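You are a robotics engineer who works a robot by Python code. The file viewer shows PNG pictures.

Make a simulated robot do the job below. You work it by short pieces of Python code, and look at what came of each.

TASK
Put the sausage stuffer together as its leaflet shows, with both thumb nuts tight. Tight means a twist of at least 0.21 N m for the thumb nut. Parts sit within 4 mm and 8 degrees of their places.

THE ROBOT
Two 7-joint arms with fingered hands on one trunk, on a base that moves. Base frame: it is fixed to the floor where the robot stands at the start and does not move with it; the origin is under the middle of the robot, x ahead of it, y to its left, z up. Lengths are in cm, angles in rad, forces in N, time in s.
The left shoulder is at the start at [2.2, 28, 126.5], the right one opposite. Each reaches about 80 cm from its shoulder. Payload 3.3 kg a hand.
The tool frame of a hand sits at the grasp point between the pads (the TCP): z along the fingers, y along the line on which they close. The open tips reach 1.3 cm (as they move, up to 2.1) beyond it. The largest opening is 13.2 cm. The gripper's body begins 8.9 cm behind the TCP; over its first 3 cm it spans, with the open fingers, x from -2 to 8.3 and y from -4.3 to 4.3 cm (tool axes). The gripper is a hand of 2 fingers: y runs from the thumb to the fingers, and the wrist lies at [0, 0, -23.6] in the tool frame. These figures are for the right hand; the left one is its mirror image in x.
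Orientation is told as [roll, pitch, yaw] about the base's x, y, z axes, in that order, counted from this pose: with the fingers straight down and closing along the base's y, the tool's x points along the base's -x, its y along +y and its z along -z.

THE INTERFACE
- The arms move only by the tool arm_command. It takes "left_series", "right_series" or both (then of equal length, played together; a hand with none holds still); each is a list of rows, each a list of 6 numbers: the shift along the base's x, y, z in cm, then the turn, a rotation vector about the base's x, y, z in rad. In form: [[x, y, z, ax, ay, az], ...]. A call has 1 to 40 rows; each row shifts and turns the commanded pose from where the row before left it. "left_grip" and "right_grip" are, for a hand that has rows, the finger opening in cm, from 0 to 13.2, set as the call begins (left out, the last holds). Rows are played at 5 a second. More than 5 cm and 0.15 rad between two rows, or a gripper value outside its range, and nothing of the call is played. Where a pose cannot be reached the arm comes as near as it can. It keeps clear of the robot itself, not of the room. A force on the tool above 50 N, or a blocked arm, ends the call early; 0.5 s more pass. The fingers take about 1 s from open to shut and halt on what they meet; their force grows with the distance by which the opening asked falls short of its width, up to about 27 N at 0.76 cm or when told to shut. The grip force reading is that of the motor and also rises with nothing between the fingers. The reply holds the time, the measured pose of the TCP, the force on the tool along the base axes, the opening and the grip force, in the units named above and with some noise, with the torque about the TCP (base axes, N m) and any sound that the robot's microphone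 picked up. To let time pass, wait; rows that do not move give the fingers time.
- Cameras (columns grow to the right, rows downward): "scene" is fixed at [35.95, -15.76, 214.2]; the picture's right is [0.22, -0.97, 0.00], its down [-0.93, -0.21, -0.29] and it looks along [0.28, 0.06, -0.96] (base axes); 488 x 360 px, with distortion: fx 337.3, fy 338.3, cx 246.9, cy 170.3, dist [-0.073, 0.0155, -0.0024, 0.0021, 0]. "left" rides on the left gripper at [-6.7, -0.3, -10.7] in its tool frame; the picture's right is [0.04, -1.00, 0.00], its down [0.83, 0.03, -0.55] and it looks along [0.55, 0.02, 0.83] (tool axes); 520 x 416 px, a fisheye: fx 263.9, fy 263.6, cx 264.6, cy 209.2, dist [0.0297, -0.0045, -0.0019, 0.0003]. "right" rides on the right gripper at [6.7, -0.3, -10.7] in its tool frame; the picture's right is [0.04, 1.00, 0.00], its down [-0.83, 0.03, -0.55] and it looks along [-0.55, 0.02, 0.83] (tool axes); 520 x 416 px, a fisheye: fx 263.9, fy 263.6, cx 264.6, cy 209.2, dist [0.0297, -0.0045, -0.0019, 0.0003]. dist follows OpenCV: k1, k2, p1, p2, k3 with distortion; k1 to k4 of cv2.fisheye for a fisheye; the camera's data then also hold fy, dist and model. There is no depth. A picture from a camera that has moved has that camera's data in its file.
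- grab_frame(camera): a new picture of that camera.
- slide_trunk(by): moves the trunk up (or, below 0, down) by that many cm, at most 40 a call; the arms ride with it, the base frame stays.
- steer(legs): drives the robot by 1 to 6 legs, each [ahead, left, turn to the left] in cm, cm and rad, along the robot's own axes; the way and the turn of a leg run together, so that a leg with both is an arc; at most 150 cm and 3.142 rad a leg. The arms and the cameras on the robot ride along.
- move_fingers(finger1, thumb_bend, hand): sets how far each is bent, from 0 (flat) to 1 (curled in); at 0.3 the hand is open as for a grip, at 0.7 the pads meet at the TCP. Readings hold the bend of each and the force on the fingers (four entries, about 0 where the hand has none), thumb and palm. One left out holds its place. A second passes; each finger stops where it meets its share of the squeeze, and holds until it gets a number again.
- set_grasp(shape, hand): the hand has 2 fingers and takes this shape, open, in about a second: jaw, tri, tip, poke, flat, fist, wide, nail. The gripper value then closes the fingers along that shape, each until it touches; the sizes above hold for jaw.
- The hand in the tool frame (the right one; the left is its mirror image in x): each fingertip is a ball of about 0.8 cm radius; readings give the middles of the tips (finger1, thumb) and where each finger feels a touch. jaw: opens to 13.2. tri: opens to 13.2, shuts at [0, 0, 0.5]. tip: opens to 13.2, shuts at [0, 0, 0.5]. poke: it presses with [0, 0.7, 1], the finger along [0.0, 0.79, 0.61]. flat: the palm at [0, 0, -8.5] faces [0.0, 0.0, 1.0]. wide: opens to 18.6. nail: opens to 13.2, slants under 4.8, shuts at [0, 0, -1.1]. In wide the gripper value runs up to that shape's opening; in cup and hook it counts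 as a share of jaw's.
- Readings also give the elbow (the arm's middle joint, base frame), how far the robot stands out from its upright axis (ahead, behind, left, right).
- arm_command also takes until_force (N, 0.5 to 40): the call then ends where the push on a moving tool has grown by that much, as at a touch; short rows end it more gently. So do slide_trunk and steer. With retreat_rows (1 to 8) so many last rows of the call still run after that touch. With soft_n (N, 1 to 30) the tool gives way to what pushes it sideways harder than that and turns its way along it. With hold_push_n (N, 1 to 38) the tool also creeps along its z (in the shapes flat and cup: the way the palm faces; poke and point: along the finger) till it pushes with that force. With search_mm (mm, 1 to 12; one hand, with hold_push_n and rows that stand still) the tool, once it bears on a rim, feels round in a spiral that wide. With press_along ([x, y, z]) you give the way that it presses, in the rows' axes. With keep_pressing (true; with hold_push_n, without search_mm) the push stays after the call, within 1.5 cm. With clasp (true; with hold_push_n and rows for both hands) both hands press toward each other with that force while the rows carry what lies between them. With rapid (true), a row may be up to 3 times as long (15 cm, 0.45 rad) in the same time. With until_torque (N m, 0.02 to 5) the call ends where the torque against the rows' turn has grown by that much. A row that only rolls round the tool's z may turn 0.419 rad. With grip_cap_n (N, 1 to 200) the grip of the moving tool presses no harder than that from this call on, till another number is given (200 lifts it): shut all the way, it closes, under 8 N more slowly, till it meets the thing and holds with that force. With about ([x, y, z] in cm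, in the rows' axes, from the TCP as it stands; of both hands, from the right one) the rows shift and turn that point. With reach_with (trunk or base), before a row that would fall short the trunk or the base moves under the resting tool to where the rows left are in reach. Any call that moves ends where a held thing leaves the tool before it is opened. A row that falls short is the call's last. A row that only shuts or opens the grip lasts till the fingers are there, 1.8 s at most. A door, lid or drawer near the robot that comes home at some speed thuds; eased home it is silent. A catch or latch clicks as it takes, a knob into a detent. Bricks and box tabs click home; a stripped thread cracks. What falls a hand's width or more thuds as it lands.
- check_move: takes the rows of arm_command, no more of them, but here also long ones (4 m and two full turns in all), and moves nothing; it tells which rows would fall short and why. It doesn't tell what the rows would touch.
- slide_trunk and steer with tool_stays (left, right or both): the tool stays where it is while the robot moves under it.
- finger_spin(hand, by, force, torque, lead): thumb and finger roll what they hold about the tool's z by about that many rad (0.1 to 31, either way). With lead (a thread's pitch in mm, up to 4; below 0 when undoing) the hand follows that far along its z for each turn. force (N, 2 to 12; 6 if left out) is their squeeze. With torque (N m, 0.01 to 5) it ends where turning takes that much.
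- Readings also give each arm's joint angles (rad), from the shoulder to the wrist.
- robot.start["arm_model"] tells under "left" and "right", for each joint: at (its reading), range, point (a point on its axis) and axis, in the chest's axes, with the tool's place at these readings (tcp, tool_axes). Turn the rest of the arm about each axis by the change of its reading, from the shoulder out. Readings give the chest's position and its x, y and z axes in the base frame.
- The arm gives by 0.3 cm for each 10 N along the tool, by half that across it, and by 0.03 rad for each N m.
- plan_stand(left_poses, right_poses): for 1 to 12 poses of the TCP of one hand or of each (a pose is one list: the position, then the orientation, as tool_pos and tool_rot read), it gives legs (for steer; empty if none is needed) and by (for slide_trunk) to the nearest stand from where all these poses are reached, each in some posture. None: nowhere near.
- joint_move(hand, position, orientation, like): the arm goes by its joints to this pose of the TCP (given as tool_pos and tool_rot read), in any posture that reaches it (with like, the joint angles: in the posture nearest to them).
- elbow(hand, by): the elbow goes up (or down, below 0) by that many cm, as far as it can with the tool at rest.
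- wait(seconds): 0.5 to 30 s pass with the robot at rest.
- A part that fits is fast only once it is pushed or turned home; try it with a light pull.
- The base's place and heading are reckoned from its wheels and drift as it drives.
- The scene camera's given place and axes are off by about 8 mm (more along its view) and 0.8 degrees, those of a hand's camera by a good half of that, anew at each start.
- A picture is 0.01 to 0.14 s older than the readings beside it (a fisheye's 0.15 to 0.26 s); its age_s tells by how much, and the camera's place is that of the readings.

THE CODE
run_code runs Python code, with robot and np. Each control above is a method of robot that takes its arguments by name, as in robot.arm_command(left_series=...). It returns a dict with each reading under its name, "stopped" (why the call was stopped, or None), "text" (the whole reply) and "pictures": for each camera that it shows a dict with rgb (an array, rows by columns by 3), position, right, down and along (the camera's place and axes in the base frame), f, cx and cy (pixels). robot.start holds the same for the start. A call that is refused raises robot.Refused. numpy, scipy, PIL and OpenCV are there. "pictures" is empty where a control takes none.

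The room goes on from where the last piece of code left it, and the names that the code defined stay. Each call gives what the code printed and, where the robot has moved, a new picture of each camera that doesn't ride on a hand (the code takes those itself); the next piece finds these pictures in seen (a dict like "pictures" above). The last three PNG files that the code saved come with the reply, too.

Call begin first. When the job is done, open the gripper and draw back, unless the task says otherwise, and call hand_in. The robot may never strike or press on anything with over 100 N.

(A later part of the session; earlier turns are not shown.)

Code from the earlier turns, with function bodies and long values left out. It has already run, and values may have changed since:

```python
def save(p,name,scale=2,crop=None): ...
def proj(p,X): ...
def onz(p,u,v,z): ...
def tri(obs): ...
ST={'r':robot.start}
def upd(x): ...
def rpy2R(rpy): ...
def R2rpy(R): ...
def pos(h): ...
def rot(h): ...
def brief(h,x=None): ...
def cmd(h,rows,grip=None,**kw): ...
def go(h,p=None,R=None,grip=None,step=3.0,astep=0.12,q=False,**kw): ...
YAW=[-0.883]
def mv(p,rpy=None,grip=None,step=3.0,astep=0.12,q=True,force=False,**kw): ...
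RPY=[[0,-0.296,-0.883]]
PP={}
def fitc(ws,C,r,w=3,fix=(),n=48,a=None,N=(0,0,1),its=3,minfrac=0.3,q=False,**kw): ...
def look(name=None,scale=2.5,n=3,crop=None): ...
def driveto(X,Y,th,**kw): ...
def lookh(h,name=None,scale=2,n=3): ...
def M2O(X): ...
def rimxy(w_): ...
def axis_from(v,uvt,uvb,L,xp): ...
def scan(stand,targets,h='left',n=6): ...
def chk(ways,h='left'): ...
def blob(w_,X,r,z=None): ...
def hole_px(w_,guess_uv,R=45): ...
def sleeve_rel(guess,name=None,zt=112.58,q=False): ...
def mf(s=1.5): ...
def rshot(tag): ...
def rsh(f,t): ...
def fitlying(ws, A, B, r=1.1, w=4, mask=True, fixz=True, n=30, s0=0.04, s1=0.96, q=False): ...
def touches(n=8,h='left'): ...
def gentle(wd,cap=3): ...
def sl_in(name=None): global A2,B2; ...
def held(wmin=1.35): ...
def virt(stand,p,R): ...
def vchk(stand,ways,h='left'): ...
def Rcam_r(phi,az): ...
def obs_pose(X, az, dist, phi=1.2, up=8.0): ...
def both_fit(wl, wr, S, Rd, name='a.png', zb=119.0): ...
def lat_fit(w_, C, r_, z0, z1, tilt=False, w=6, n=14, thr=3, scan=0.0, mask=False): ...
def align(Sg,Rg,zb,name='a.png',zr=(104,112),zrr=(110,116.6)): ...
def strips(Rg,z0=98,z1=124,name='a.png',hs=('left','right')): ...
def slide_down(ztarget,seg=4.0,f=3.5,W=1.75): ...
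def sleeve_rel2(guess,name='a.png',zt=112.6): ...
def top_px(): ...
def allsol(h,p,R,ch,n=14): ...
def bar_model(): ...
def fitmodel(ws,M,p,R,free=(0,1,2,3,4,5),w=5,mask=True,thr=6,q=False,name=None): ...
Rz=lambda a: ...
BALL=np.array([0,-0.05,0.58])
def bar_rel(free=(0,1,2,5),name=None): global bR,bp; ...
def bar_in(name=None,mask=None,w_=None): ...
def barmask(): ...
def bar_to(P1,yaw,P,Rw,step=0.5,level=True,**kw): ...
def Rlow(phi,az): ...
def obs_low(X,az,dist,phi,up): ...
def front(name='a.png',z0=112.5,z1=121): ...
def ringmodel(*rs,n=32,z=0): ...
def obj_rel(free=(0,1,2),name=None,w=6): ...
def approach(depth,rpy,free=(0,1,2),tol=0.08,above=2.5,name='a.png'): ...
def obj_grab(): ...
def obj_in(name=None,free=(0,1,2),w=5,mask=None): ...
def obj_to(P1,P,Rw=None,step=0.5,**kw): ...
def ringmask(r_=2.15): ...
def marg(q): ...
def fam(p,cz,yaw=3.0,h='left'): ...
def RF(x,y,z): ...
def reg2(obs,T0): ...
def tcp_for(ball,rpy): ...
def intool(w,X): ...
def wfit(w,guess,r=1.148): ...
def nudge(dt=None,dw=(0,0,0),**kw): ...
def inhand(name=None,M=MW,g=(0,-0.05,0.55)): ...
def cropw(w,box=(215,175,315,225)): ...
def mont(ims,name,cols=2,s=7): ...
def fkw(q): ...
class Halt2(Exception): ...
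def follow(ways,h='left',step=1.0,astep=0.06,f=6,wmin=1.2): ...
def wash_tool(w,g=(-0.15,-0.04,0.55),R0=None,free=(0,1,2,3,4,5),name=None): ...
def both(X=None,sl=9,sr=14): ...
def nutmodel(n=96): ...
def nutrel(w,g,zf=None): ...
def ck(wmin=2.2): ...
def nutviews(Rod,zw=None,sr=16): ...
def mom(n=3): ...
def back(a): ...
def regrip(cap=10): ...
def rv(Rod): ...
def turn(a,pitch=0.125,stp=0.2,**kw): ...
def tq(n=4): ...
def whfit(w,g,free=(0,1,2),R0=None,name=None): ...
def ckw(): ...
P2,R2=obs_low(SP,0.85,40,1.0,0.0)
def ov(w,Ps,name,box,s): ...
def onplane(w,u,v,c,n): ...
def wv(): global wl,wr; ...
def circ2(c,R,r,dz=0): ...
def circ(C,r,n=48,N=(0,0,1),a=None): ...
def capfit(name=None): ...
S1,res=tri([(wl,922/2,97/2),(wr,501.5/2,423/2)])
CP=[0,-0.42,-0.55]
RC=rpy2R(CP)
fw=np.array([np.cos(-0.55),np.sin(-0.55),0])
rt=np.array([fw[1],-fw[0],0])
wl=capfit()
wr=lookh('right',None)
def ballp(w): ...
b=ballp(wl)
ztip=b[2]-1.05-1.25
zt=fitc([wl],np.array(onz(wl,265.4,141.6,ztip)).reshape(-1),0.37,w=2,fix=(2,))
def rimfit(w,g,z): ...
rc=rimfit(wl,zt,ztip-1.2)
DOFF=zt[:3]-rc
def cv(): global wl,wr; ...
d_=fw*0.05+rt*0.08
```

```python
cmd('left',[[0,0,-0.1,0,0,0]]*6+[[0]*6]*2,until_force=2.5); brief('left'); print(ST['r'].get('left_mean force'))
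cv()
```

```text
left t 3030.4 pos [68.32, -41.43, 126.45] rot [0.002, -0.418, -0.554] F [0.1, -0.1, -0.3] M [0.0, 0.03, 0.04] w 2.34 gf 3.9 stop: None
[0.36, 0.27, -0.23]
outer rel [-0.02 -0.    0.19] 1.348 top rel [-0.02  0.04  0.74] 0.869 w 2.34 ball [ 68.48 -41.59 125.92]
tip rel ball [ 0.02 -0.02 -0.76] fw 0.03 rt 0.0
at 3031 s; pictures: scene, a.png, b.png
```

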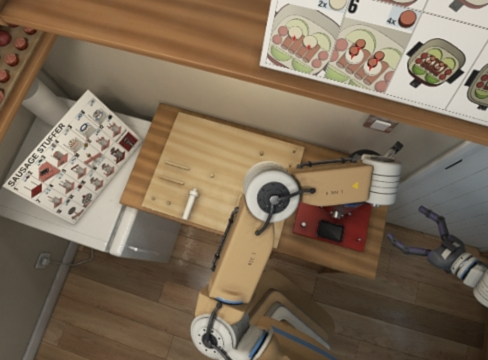

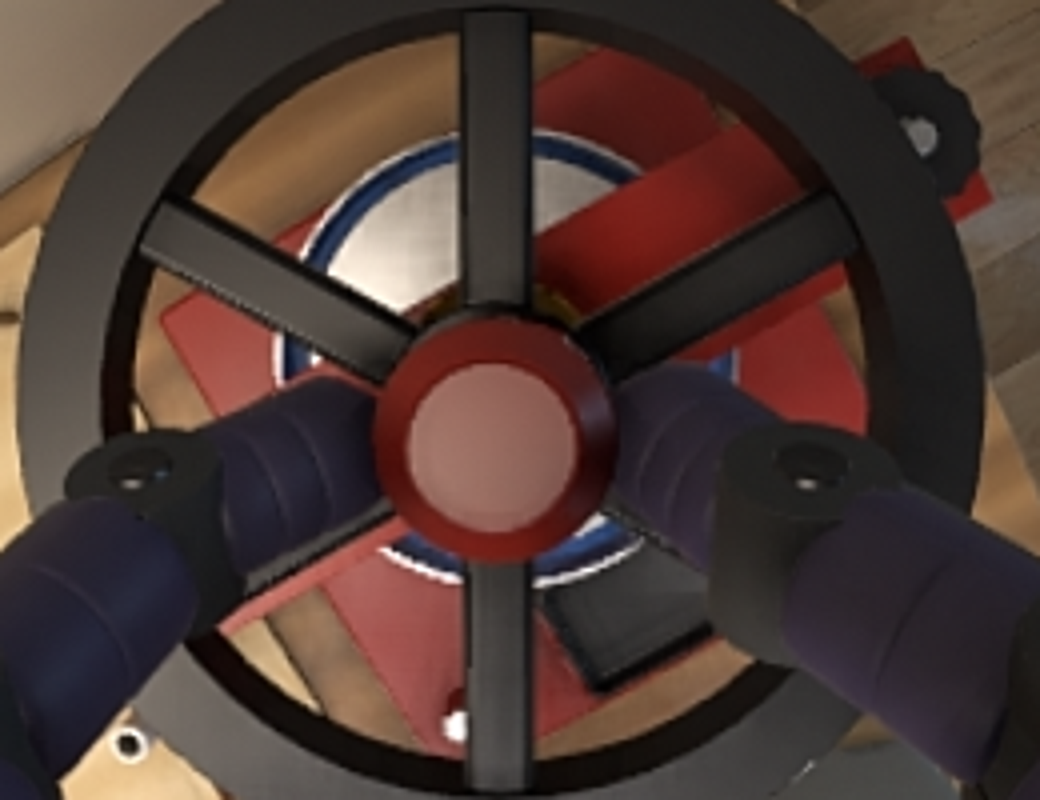

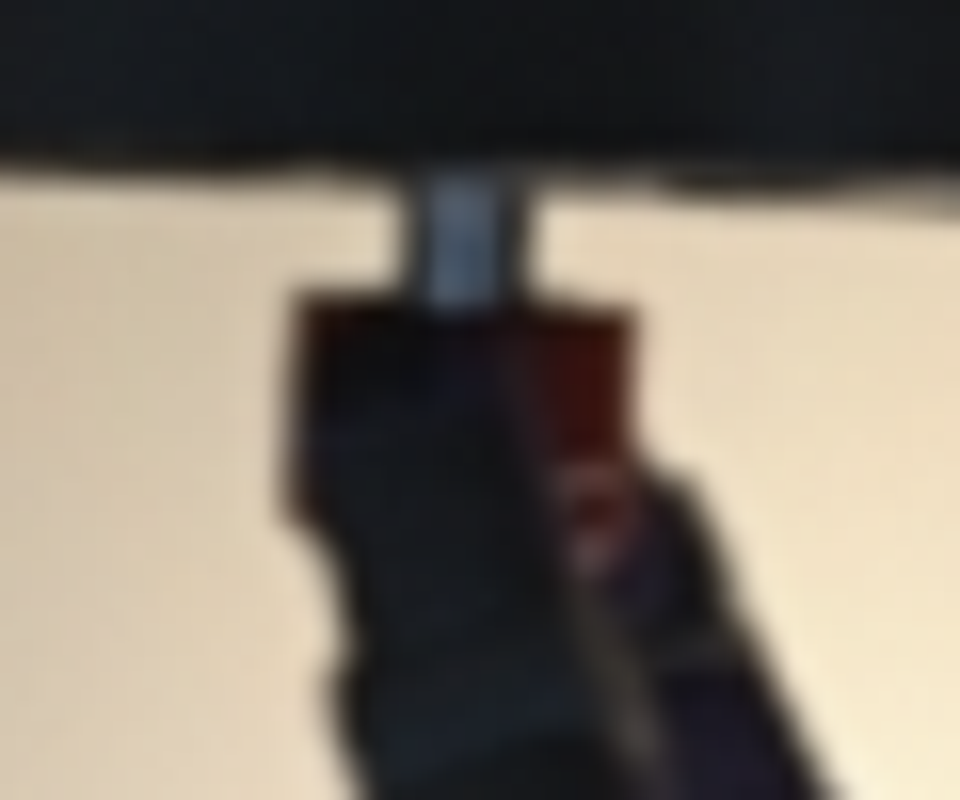

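```python
cmd('left',[[0,0,-0.1,0,0,0]]*9+[[0]*6]*2,until_force=2.5); brief('left'); print(ST['r'].get('left_mean force'))
cv()
```

```text
left t 3033.8 pos [68.34, -41.36, 125.57] rot [0.002, -0.418, -0.554] F [0.5, 0.4, 2.3] M [0.04, 0.0, 0.01] w 2.37 gf 3.4 stop: None
[0.48, -0.47, 1.98]
outer rel [-0.04 -0.05  0.19] 1.352 top rel [-0.05 -0.02  0.74] 0.874 w 2.37 ball [ 68.51 -41.53 125.04]
tip rel ball [-0.01 -0.09  0.02] fw 0.04 rt 0.08
at 3035 s; pictures: scene, a.png, b.png
```

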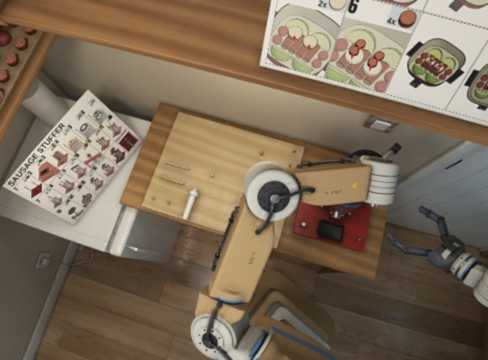

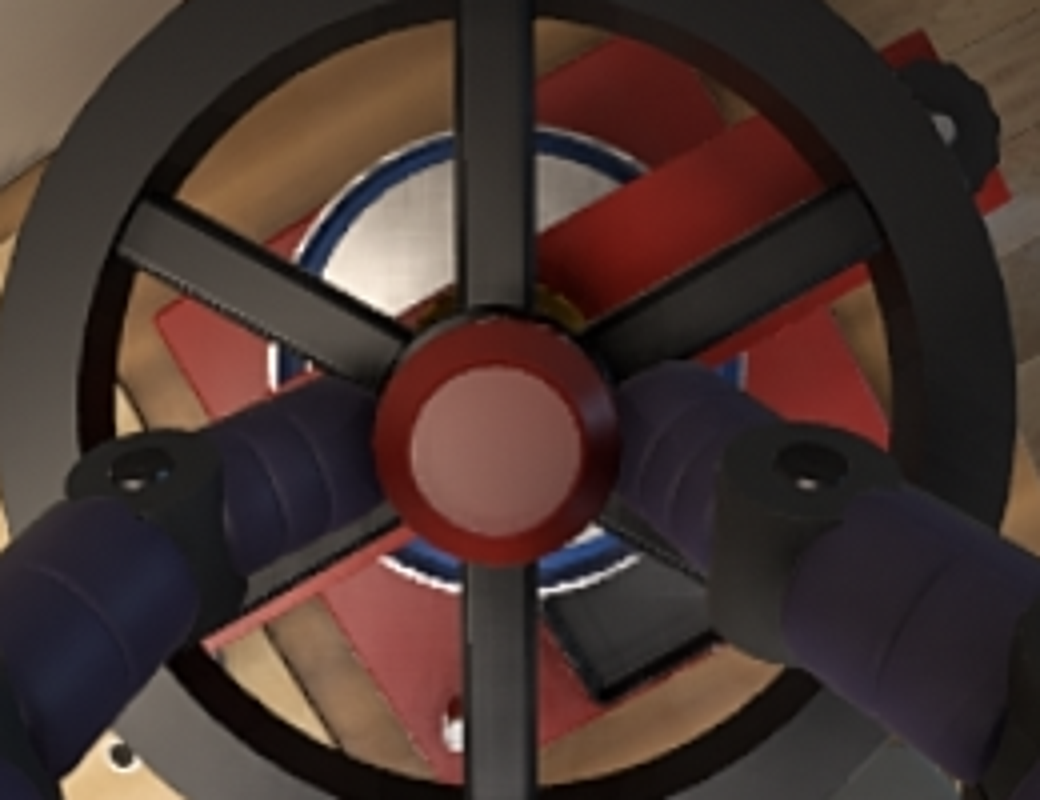

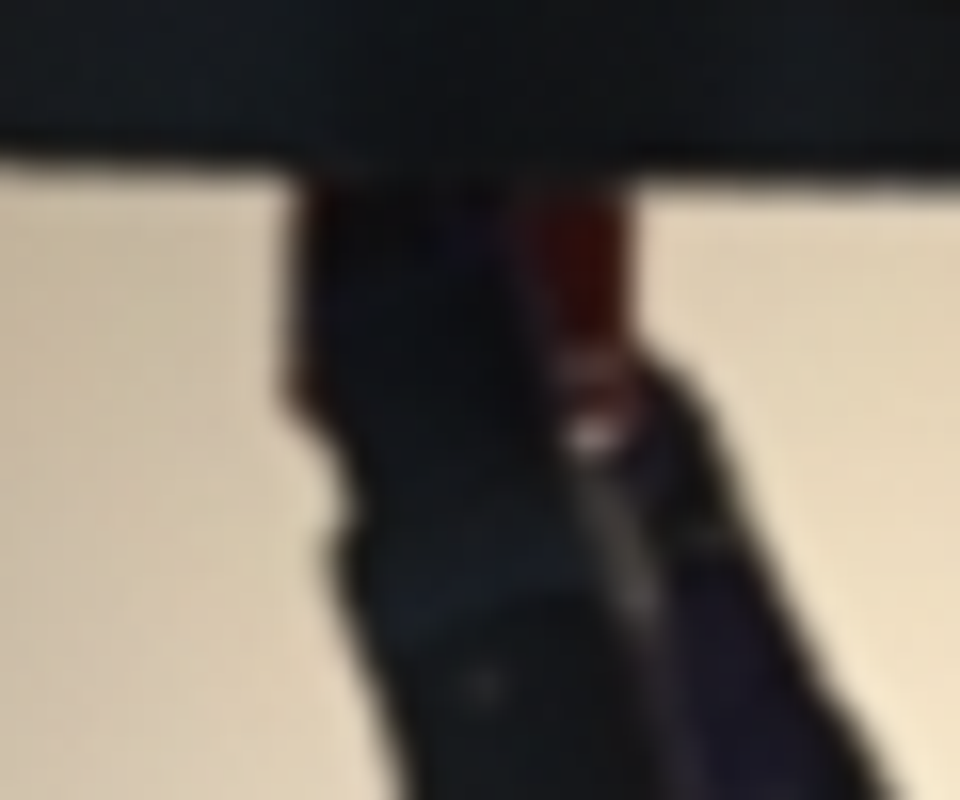

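```python
cmd('left',[[0,0,0.05,0,0,0]]+[[0]*6]*2,grip=2.9)
cmd('left',[[0,0,0.1,0,0,0]]+[[0]*6]*2,grip=3.4)
cmd('left',[[0,0,0.2,0,0,0]]+[[0]*6]*2,grip=4.4); brief('left')
cmd('left',[list(-fw*0.1+[0,0,0.4])+[0,0,0]]*6+[[0]*6]*2,until_force=3); brief('left')
wl=look(None); wr=lookh('right',None)
save(wl,'a.png',4,crop=(140,90,400,290)); save(wr,'b.png',8,crop=(190,160,320,255))
```

```text
left t 3037.8 pos [68.27, -41.4, 125.86] rot [0.002, -0.418, -0.554] F [0.0, -0.5, 0.5] M [0.02, -0.03, 0.03] w 4.32 gf 0.1 stop: None
left t 3039.6 pos [67.76, -41.01, 128.29] rot [0.002, -0.418, -0.554] F [0.6, -0.4, -0.3] M [-0.01, -0.02, -0.02] w 4.32 gf 0.0 stop: None
at 3041 s; pictures: scene, a.png, b.png
```

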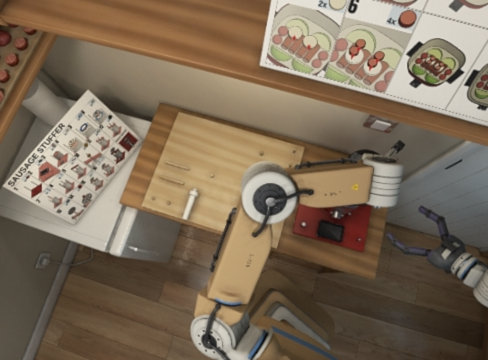

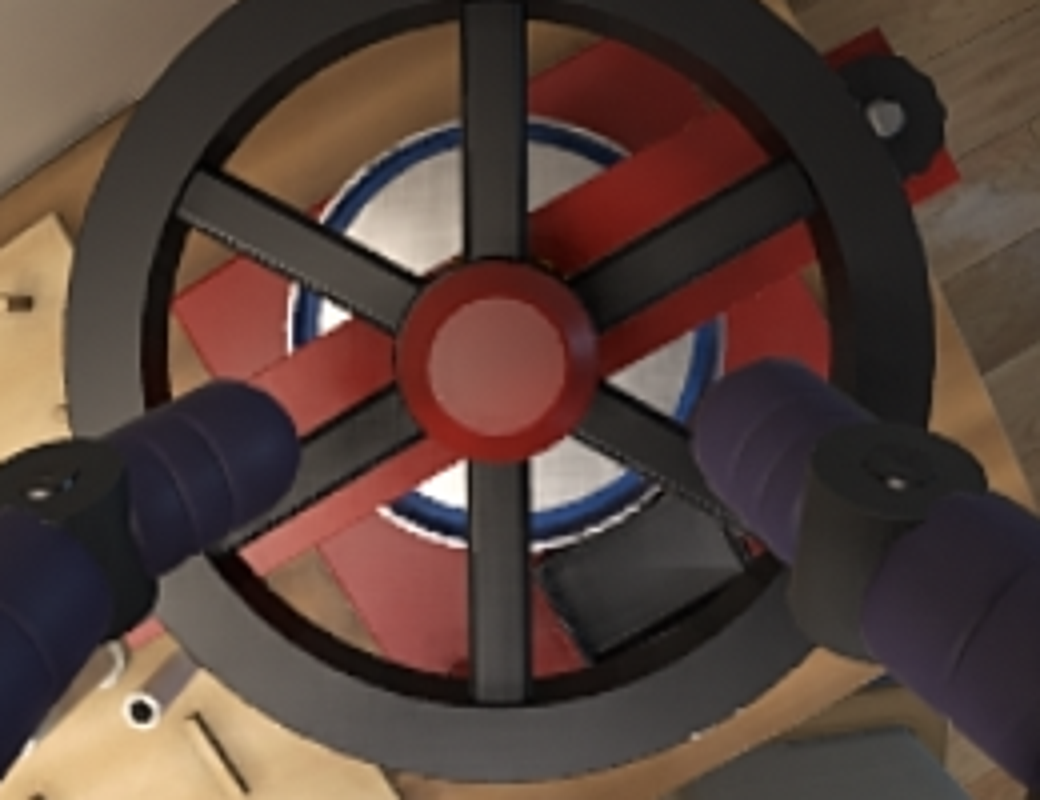

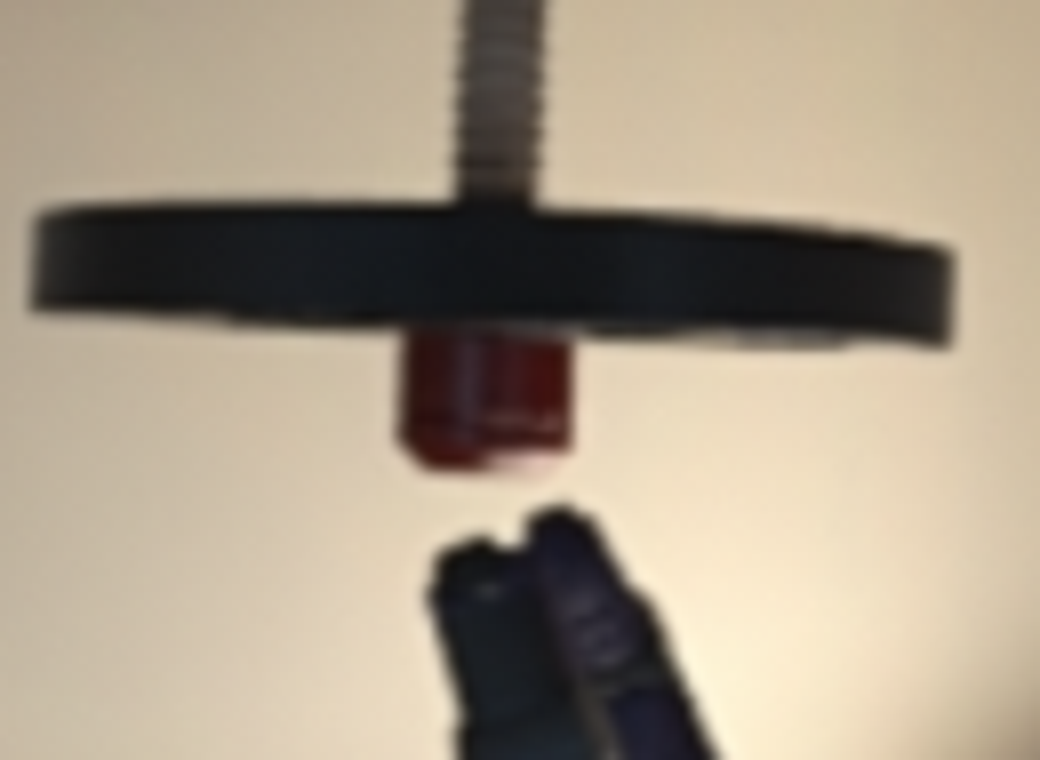

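```python
go('right',P2,R2,step=2.5,until_force=6)
go('right',RF(45,-18,114),rpy2R([0,-0.9,0.0]),step=2.5,until_force=6)
go('left',pos('left')-fw*9+[0,3,0.5],RC,step=1.5,until_force=5)
print(M2O([55,10.5,93]), {k:np.round(v,2).tolist() for k,v in PP.items()})
```

```text
right t 3045.5 pos [50.32, -61.14, 124.9] rot [-0.008, -1.003, 0.856] F [0.3, -0.5, 0.2] M [0.01, -0.03, 0.02] w 10.03 gf 0.2 stop: None
right t 3053.4 pos [40.58, -72.59, 114.13] rot [0.012, -0.892, -0.006] F [0.1, -0.6, -0.1] M [0.02, 0.01, -0.02] w 10.03 gf 0.0 stop: None
left t 3058.9 pos [60.08, -33.31, 128.69] rot [0.002, -0.418, -0.554] F [-0.7, 0.4, -0.8] M [0.0, 0.01, 0.01] w 4.32 gf 0.1 stop: None
[54.689 10.538 93.129] {'cFL': [79.59, -28.82, 91.48], 'cFR': [78.43, -54.61, 91.48], 'cNL': [53.96, -27.74, 91.56], 'cNR': [52.71, -53.62, 90.9], 'pFL': [75.56, -36.39, 93.1], 'pFR': [75.05, -46.73, 93.17], 'pNL': [65.24, -35.91, 93.03], 'pNR': [64.75, -46.29, 92.85], 'pegR': [56.21, -50.74, 94.12], 'pinL': [62.85, -39.03, 96.91], 'pinR': [62.56, -42.92, 97.11], 'rbL': [70.61, -31.5, 91.71], 'rbR': [69.62, -51.09, 91.91], 'spin': [72.35, -21.61, 106.69], 'pegL': [57.16, -30.66, 94.5], 'thick': [68.25, -15.31, 101.7], 'thin': [66.1, -21.2, 101.69], 'b1': [61.52, -2.07, 93.05], 'b2': [60.93, -11.86, 93.05], 'b3': [60.35, -21.65, 93.05], 'bu': [59.52, 2.64, 93.29], 'w1': [54.6, 24.63, 91.75], 'w2': [54.25, 18.63, 91.77], 'n1': [53.75, 2.11, 92.28], 'n2': [53.4, -3.89, 92.28], 'disc': [68.3, 5.73, 91.16], 'bosshole': [68.31, 5.74, 92.68], 'pist': [81.02, 4.06, 91.49], 'ringI': [65.86, 19.93, 92.27], 'ringO': [65.85, 19.93, 92.25], 'SA': [78.51, -21.97, 112.8], 'SB': [84.66, -22.33, 112.8], 'RL': [70.59, -31.43, 117.2], 'RR': [69.79, -51.05, 117.15], 'SP': [70.06, -41.33, 125.15], 'wheel': [81.05, -10.38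, 92.8]}
at 3059 s; pictures: scene
```

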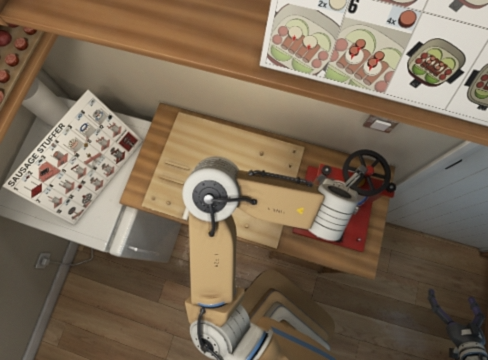

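```python
upd(robot.steer(legs=[[-5,0,0]])); 
driveto(4,-12,-0.2)
brief('left'); brief('right'); print(ST['r']['left_elbow'],ST['r']['left_joint angles'])
e=R2rpy(rot('left'));YAW[0]=e[2];RPY[0]=[e[0],e[1],YAW[0]]
NP=[0,-0.45,-0.09]; RN=rpy2R(NP)
chk([(tcp_for([55,10.5,115],NP),RN),(tcp_for([55,10.5,103],NP),RN),(tcp_for([55,10.5,92.5],NP),RN)])
w1=look('a.png',2)
```

```text
drive None [4.53, -11.25, -0.213]
left t 3063.3 pos [52.83, 3.96, 128.84] rot [-0.002, -0.418, -0.277] F [0.2, 0.2, 1.1] M [-0.01, 0.02, 0.0] w 4.33 gf 0.0 stop: None
right t 3063.3 pos [44.68, -38.93, 114.12] rot [0.015, -0.893, 0.26] F [-0.1, -0.6, 0.0] M [0.04, -0.03, 0.04] w 10.03 gf 0.1 stop: None
[33.57, 26.83, 157.75] [2.346, 0.654, -1.983, 2.014, -1.25, 0.176, -1.869]
every row is in reach
at 3064 s; pictures: scene, a.png
```

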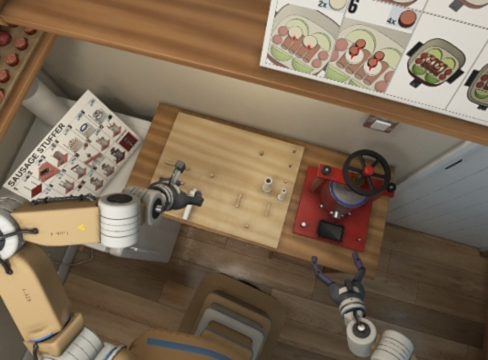

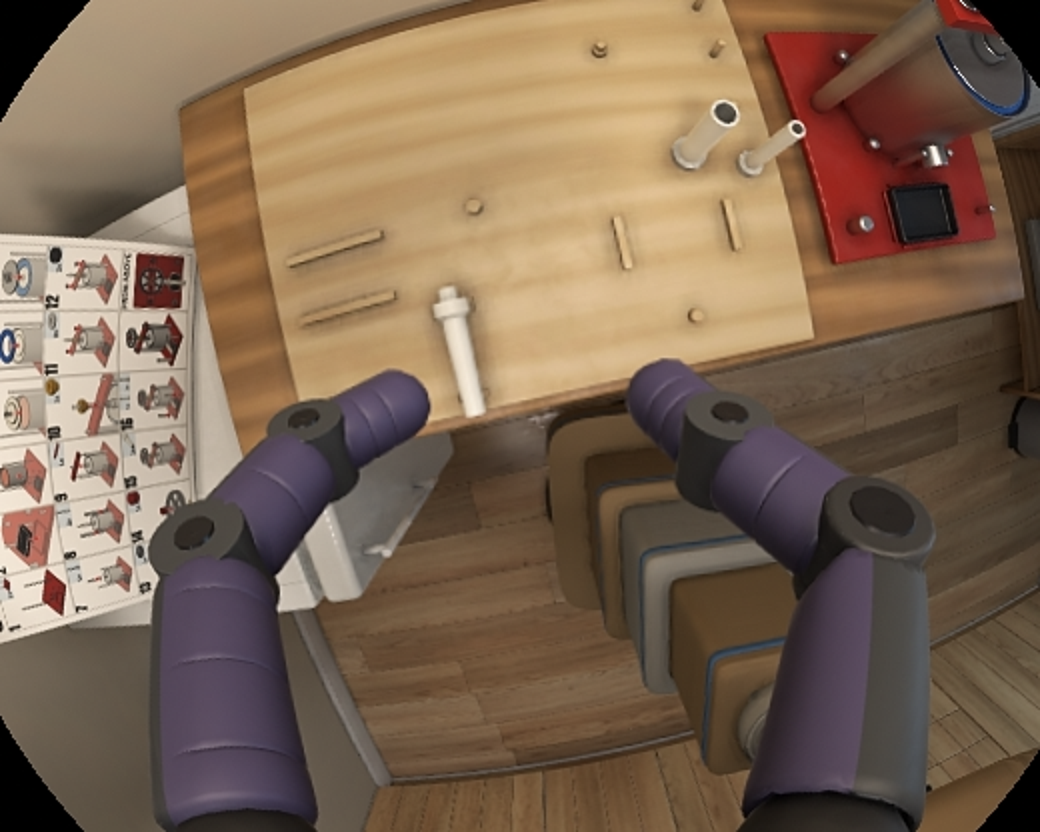

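```python
import os,glob
print(os.getcwd(), sorted(glob.glob('*.png'),key=os.path.getmtime))
a_=onz(w1,448/2,288/2,92.7); b_=onz(w1,476/2,414/2,92.7); print(a_,b_)
nb=(np.array(a_)+np.array(b_)).reshape(-1)/2
mv(tcp_for([nb[0]+1,nb[1],103],NP),NP,grip=6,step=2.5,until_force=6)
w2=look('a.png',2)
```

```text
/workdir/runs/start0 ['scene.png', 'leaf2.png', 'leaf0.png', 'leaf1.png', 'w6.png', 'w2.png', 'sc.png', 'r.png', 'l.png', 'c.png', 'wl.png', 'wr.png', 'f.png', 'o.png', 'b.png', 'a.png']
[60.704  9.444 92.7  ] [49.121 10.655 92.7  ]
at 3075 s; pictures: scene, a.png
```

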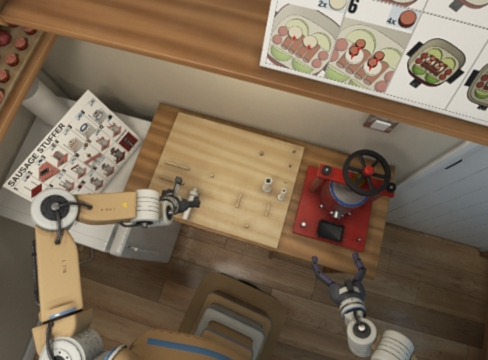

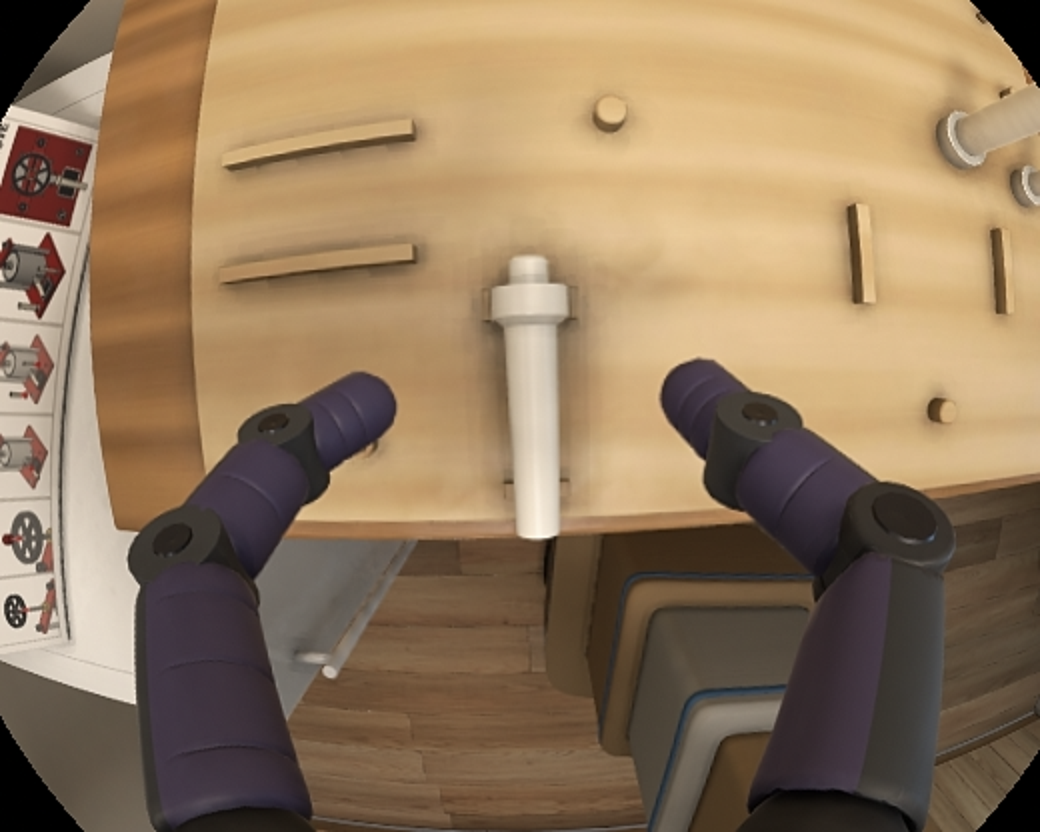

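View /workdir/runs/start0/leaf2.png

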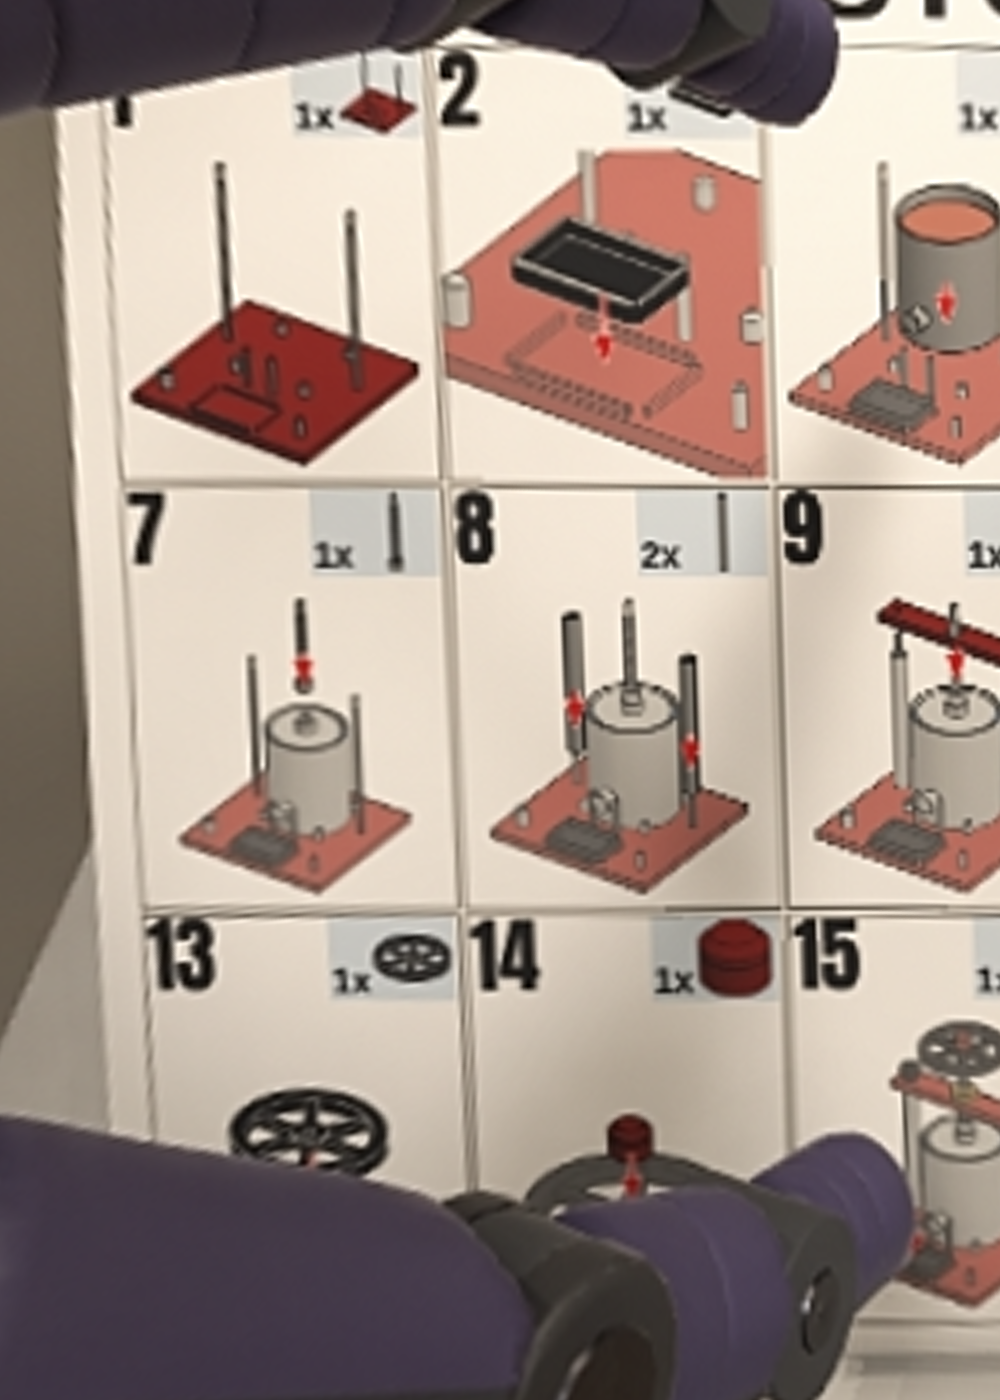

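View /workdir/runs/start0/leaf1.png

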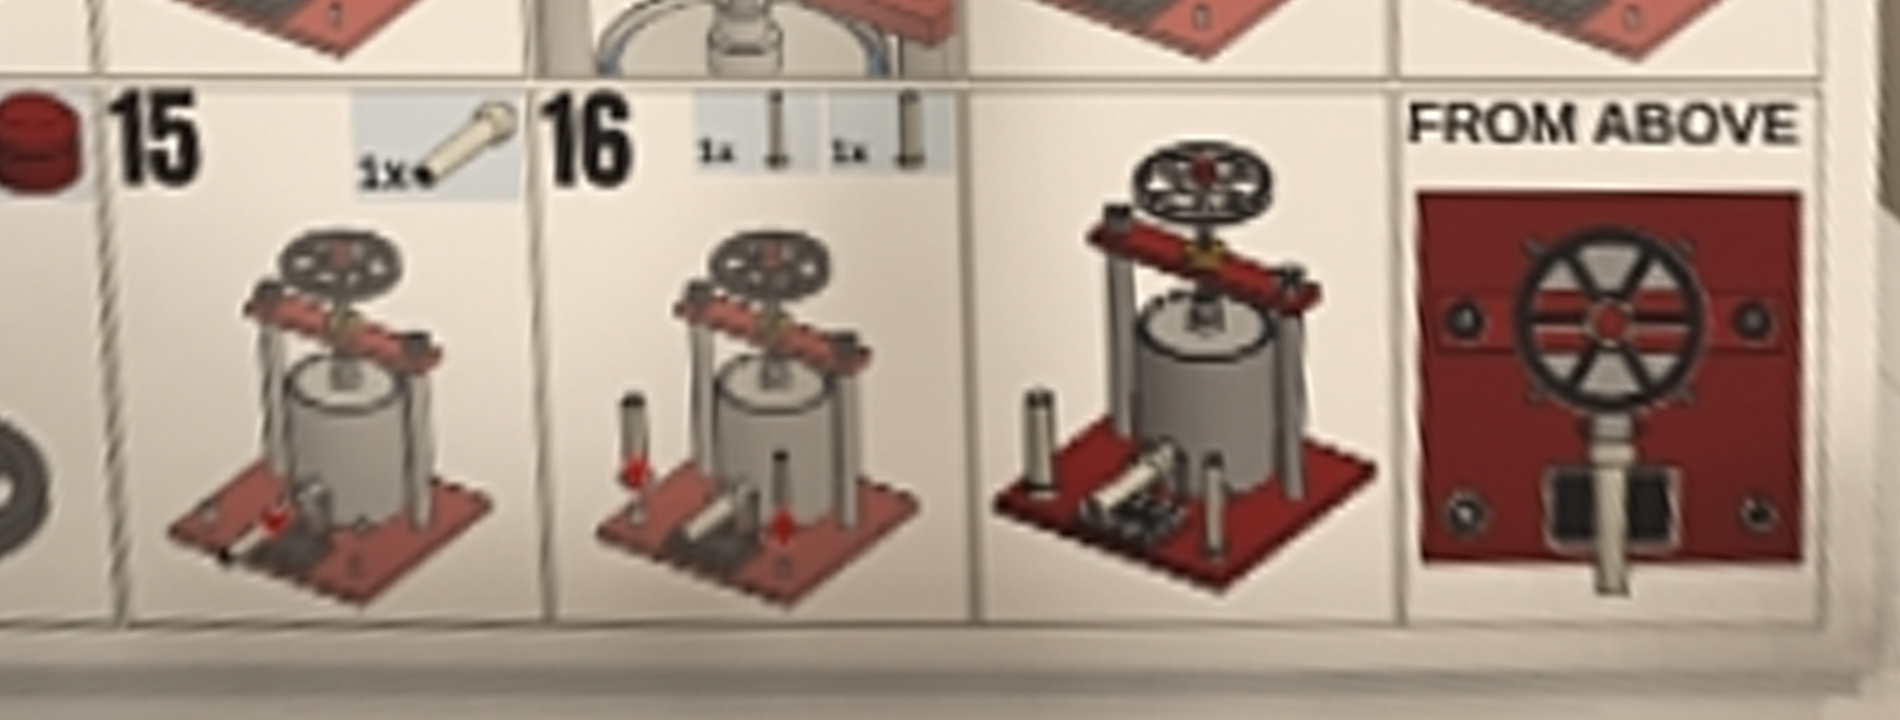

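View /workdir/runs/start0/leaf0.png

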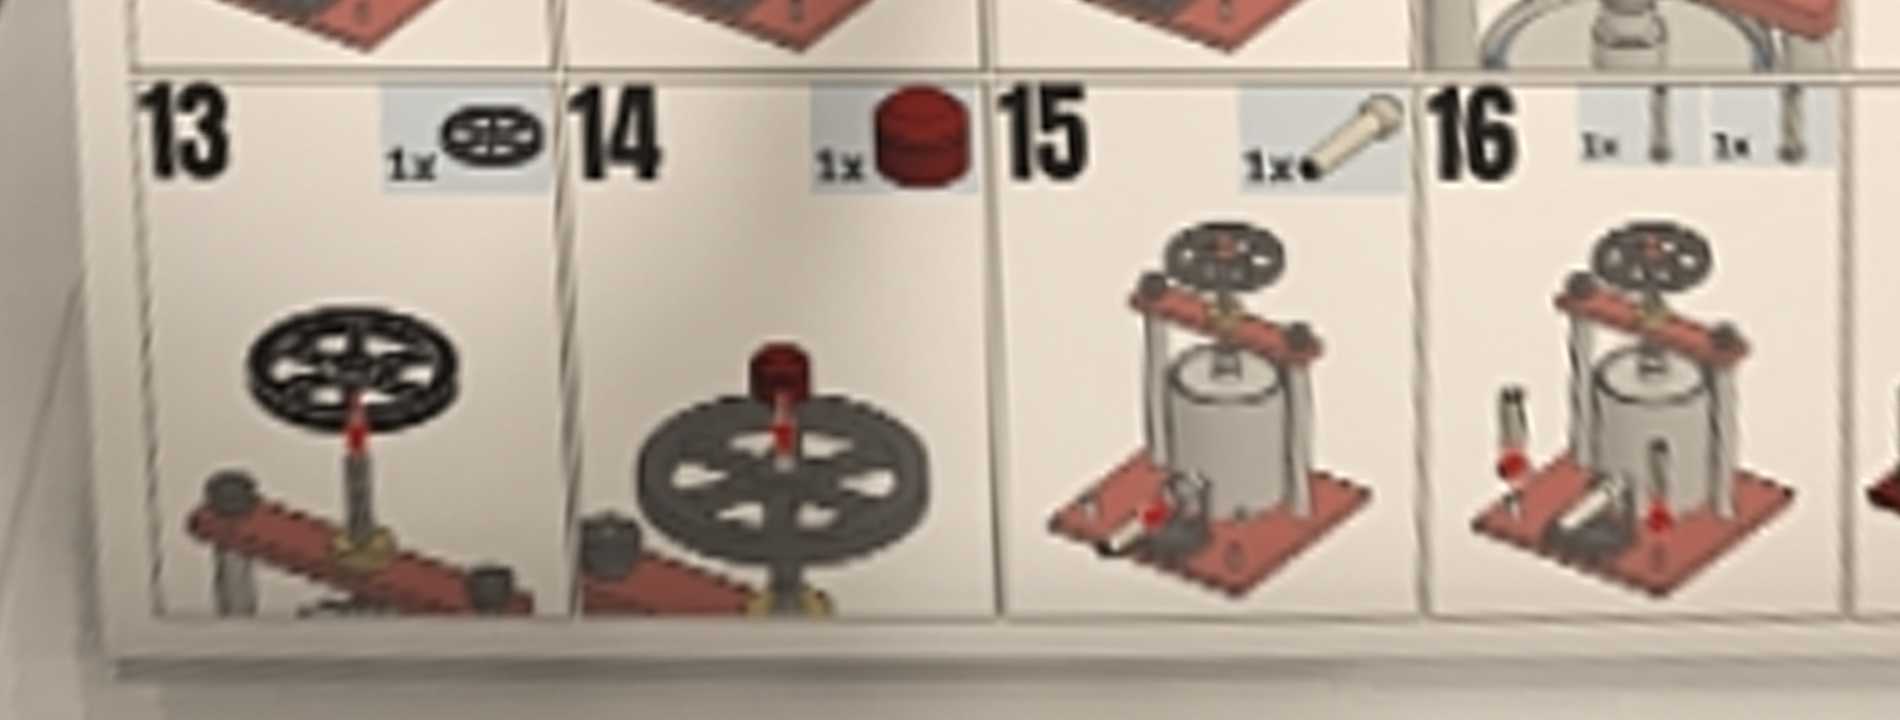

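```python
XN=np.array([55.5,10,92.7])
for az,dist,up_ in ((1.2,32,7),(1.0,32,7),(1.2,38,8),(0.9,36,8)):
    Pn,Rn_=obs_low(XN,az,dist,0.85,up_); print(az,dist,Pn.round(1),end=' ')
    chk([(np.array([42,-28,110]),rpy2R([0,-0.87,0.7])),(Pn+[0,0,6],Rn_),(Pn,Rn_)],'right')
print(ST['r']['right_joint angles'],ST['r']['right_elbow'])
```

```text
1.2 32 [48.1 -8.1 97.7] every row is in reach
1.0 32 [44.7 -6.3 97.7] every row is in reach
1.2 38 [ 46.  -13.7  98.7] every row is in reach
0.9 36 [40.6 -8.3 98.7] every row is in reach
[0.707, 0.846, -0.78, 2.244, -1.004, -0.813, 0.19] [10.96, -62.75, 126.51]
at 3075 s; pictures: scene
```

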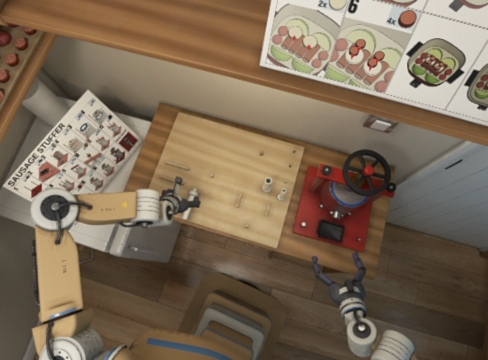

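```python
Pn,Rn_=obs_low(XN,1.2,32,0.85,7)
follow([(np.array([42,-28,110]),rpy2R([0,-0.87,0.7])),(Pn+[0,0,6],Rn_),(Pn,Rn_)],'right',step=2.0,astep=0.08,f=6,wmin=0)
cmd('right',[[0]*6]*2); brief('right')
wr=lookh('right','b.png',2); w2=look(None)
u=np.array(proj(wr,XN)).reshape(2); print(u)
BX=(int(u[0]-70),int(u[1]-30),int(u[0]+70),int(u[1]+30)); save(wr,'c.png',9,crop=BX); print(BX)
save(w2,'a.png',6,crop=(220,110,310,285))
```

```text
right t 3093.9 pos [48.01, -8.29, 97.54] rot [0.0, -0.852, 1.201] F [-0.4, -0.1, 0.1] M [-0.01, 0.0, 0.01] w 10.03 gf 0.1 stop: None
[258.661 192.119]
(188, 162, 328, 222)
at 3095 s; pictures: scene, b.png, c.png, a.png
```

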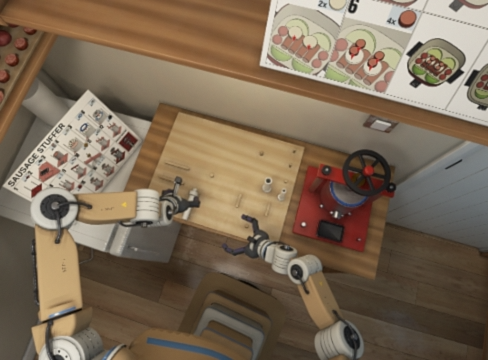

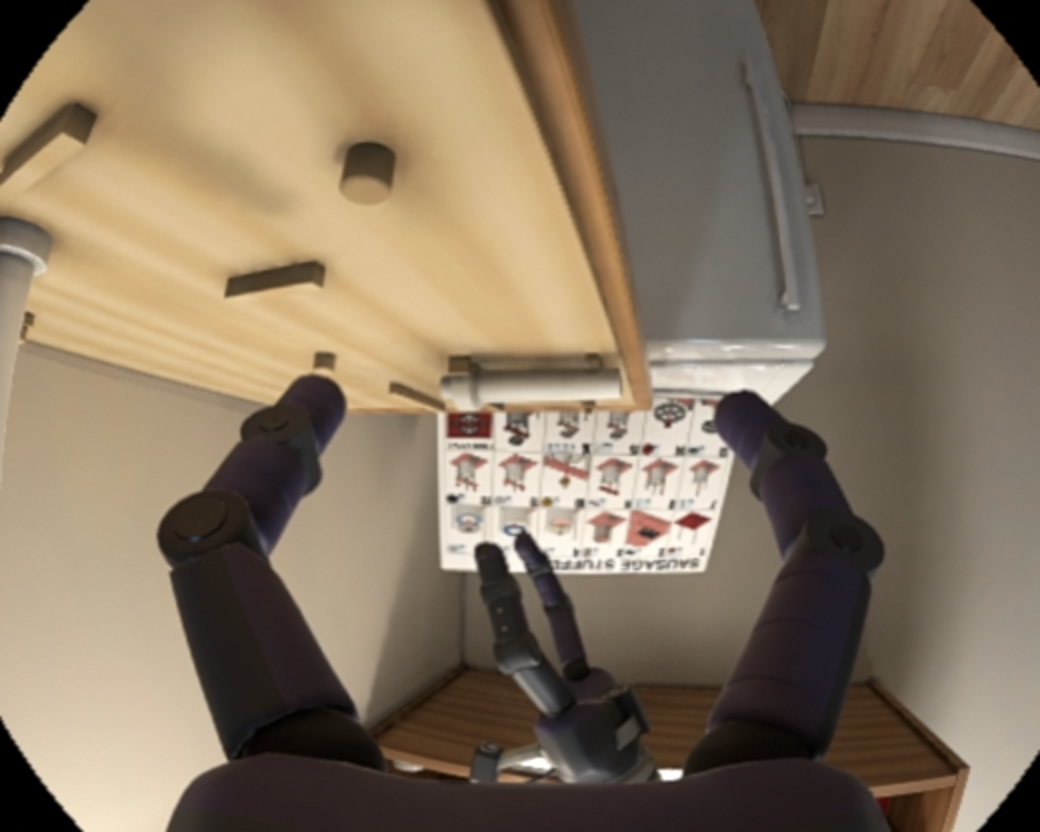

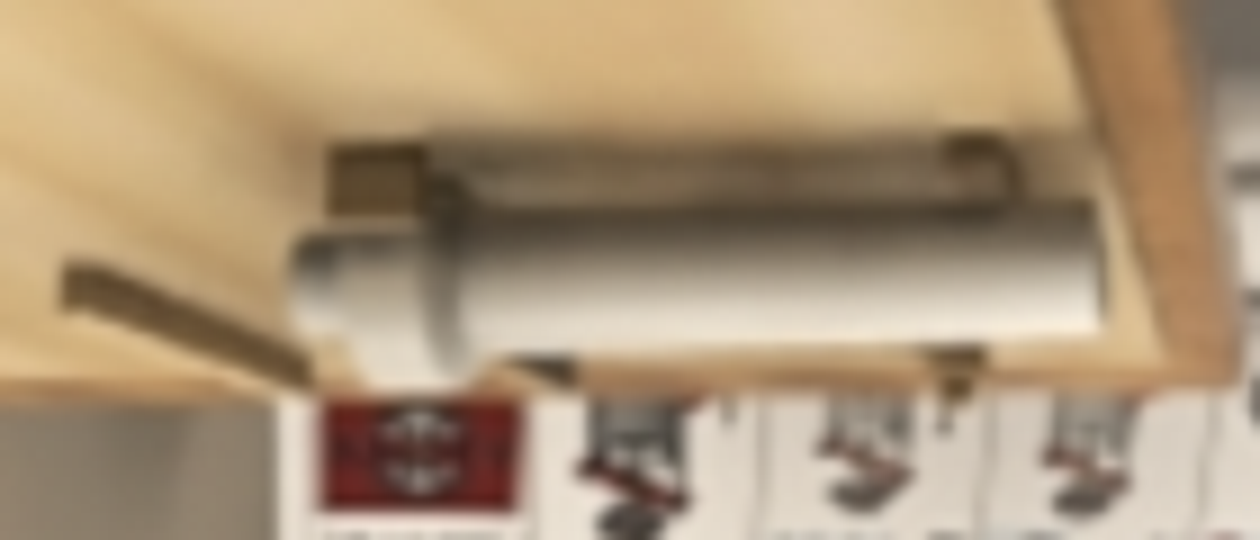

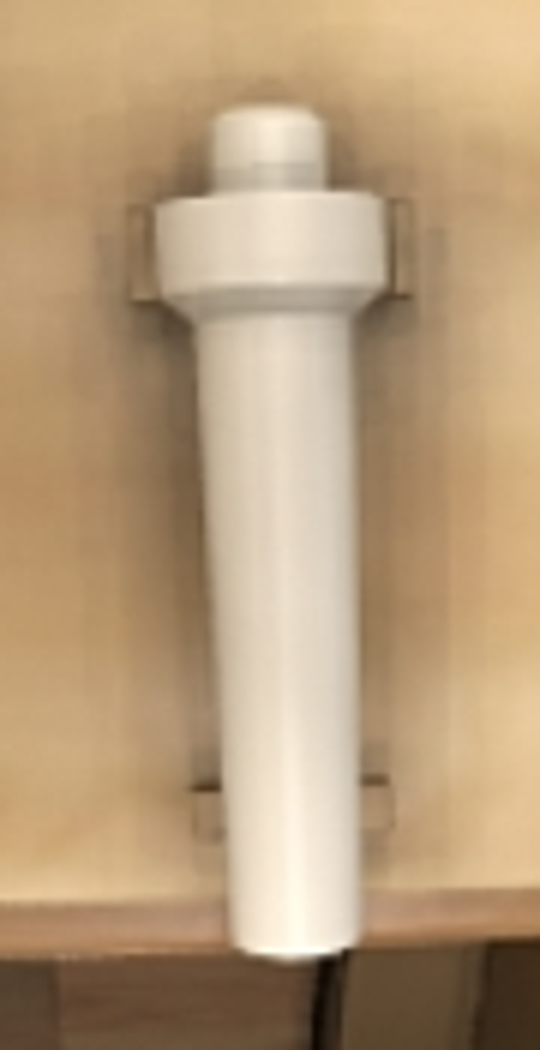

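```python
def cz(x,y,s,b): return ((x+0.5)/s-0.5+b[0],(y+0.5)/s-0.5+b[1])
bl=(220,110)
NA,r1=tri([(w2,*cz(269,106,6,bl)),(wr,*cz(308,285,9,BX))]); NB,r2=tri([(w2,*cz(295,946,6,bl)),(wr,*cz(1098,268,9,BX))])
print(NA,r1,NB,r2,np.linalg.norm(NA-NB),np.arctan2(*(NA-NB)[[1,0]]))
za=(NA[2]+NB[2])/2
ua=(NB-NA)/np.linalg.norm(NB-NA)
for nm,(x0,x1,y_) in dict(plugend=(225,313,106),plug=(211,327,150),col0=(157,387,200),col1=(160,388,283),t0=(198,354,325),tm=(212,359,620),t1=(231,359,940)).items():
    a_=np.array(onz(w2,*cz(x0,y_,6,bl),za)).reshape(-1); b_=np.array(onz(w2,*cz(x1,y_,6,bl),za)).reshape(-1)
    print(nm,'s',(((a_+b_)/2-NA)@ua).round(2),'r',(np.linalg.norm(a_-b_)/2).round(2),((a_+b_)/2).round(2))
```

```text
[60.77  9.66 92.71] [0.16, 0.16] [49.15 10.76 92.7 ] [0.05, 0.05] 11.671953563992624 -0.09438310921452726
plugend s -0.15 r 0.6 [60.91  9.58 92.7 ]
plug s 0.46 r 0.79 [60.3   9.67 92.7 ]
col0 s 1.15 r 1.57 [59.62  9.72 92.7 ]
col1 s 2.3 r 1.56 [58.48  9.84 92.7 ]
t0 s 2.88 r 1.06 [57.9   9.89 92.7 ]
tm s 6.95 r 1.02 [53.85 10.29 92.7 ]
t1 s 11.63 r 0.92 [49.19 10.77 92.7 ]
at 3095 s; pictures: none, as the robot has not moved
```

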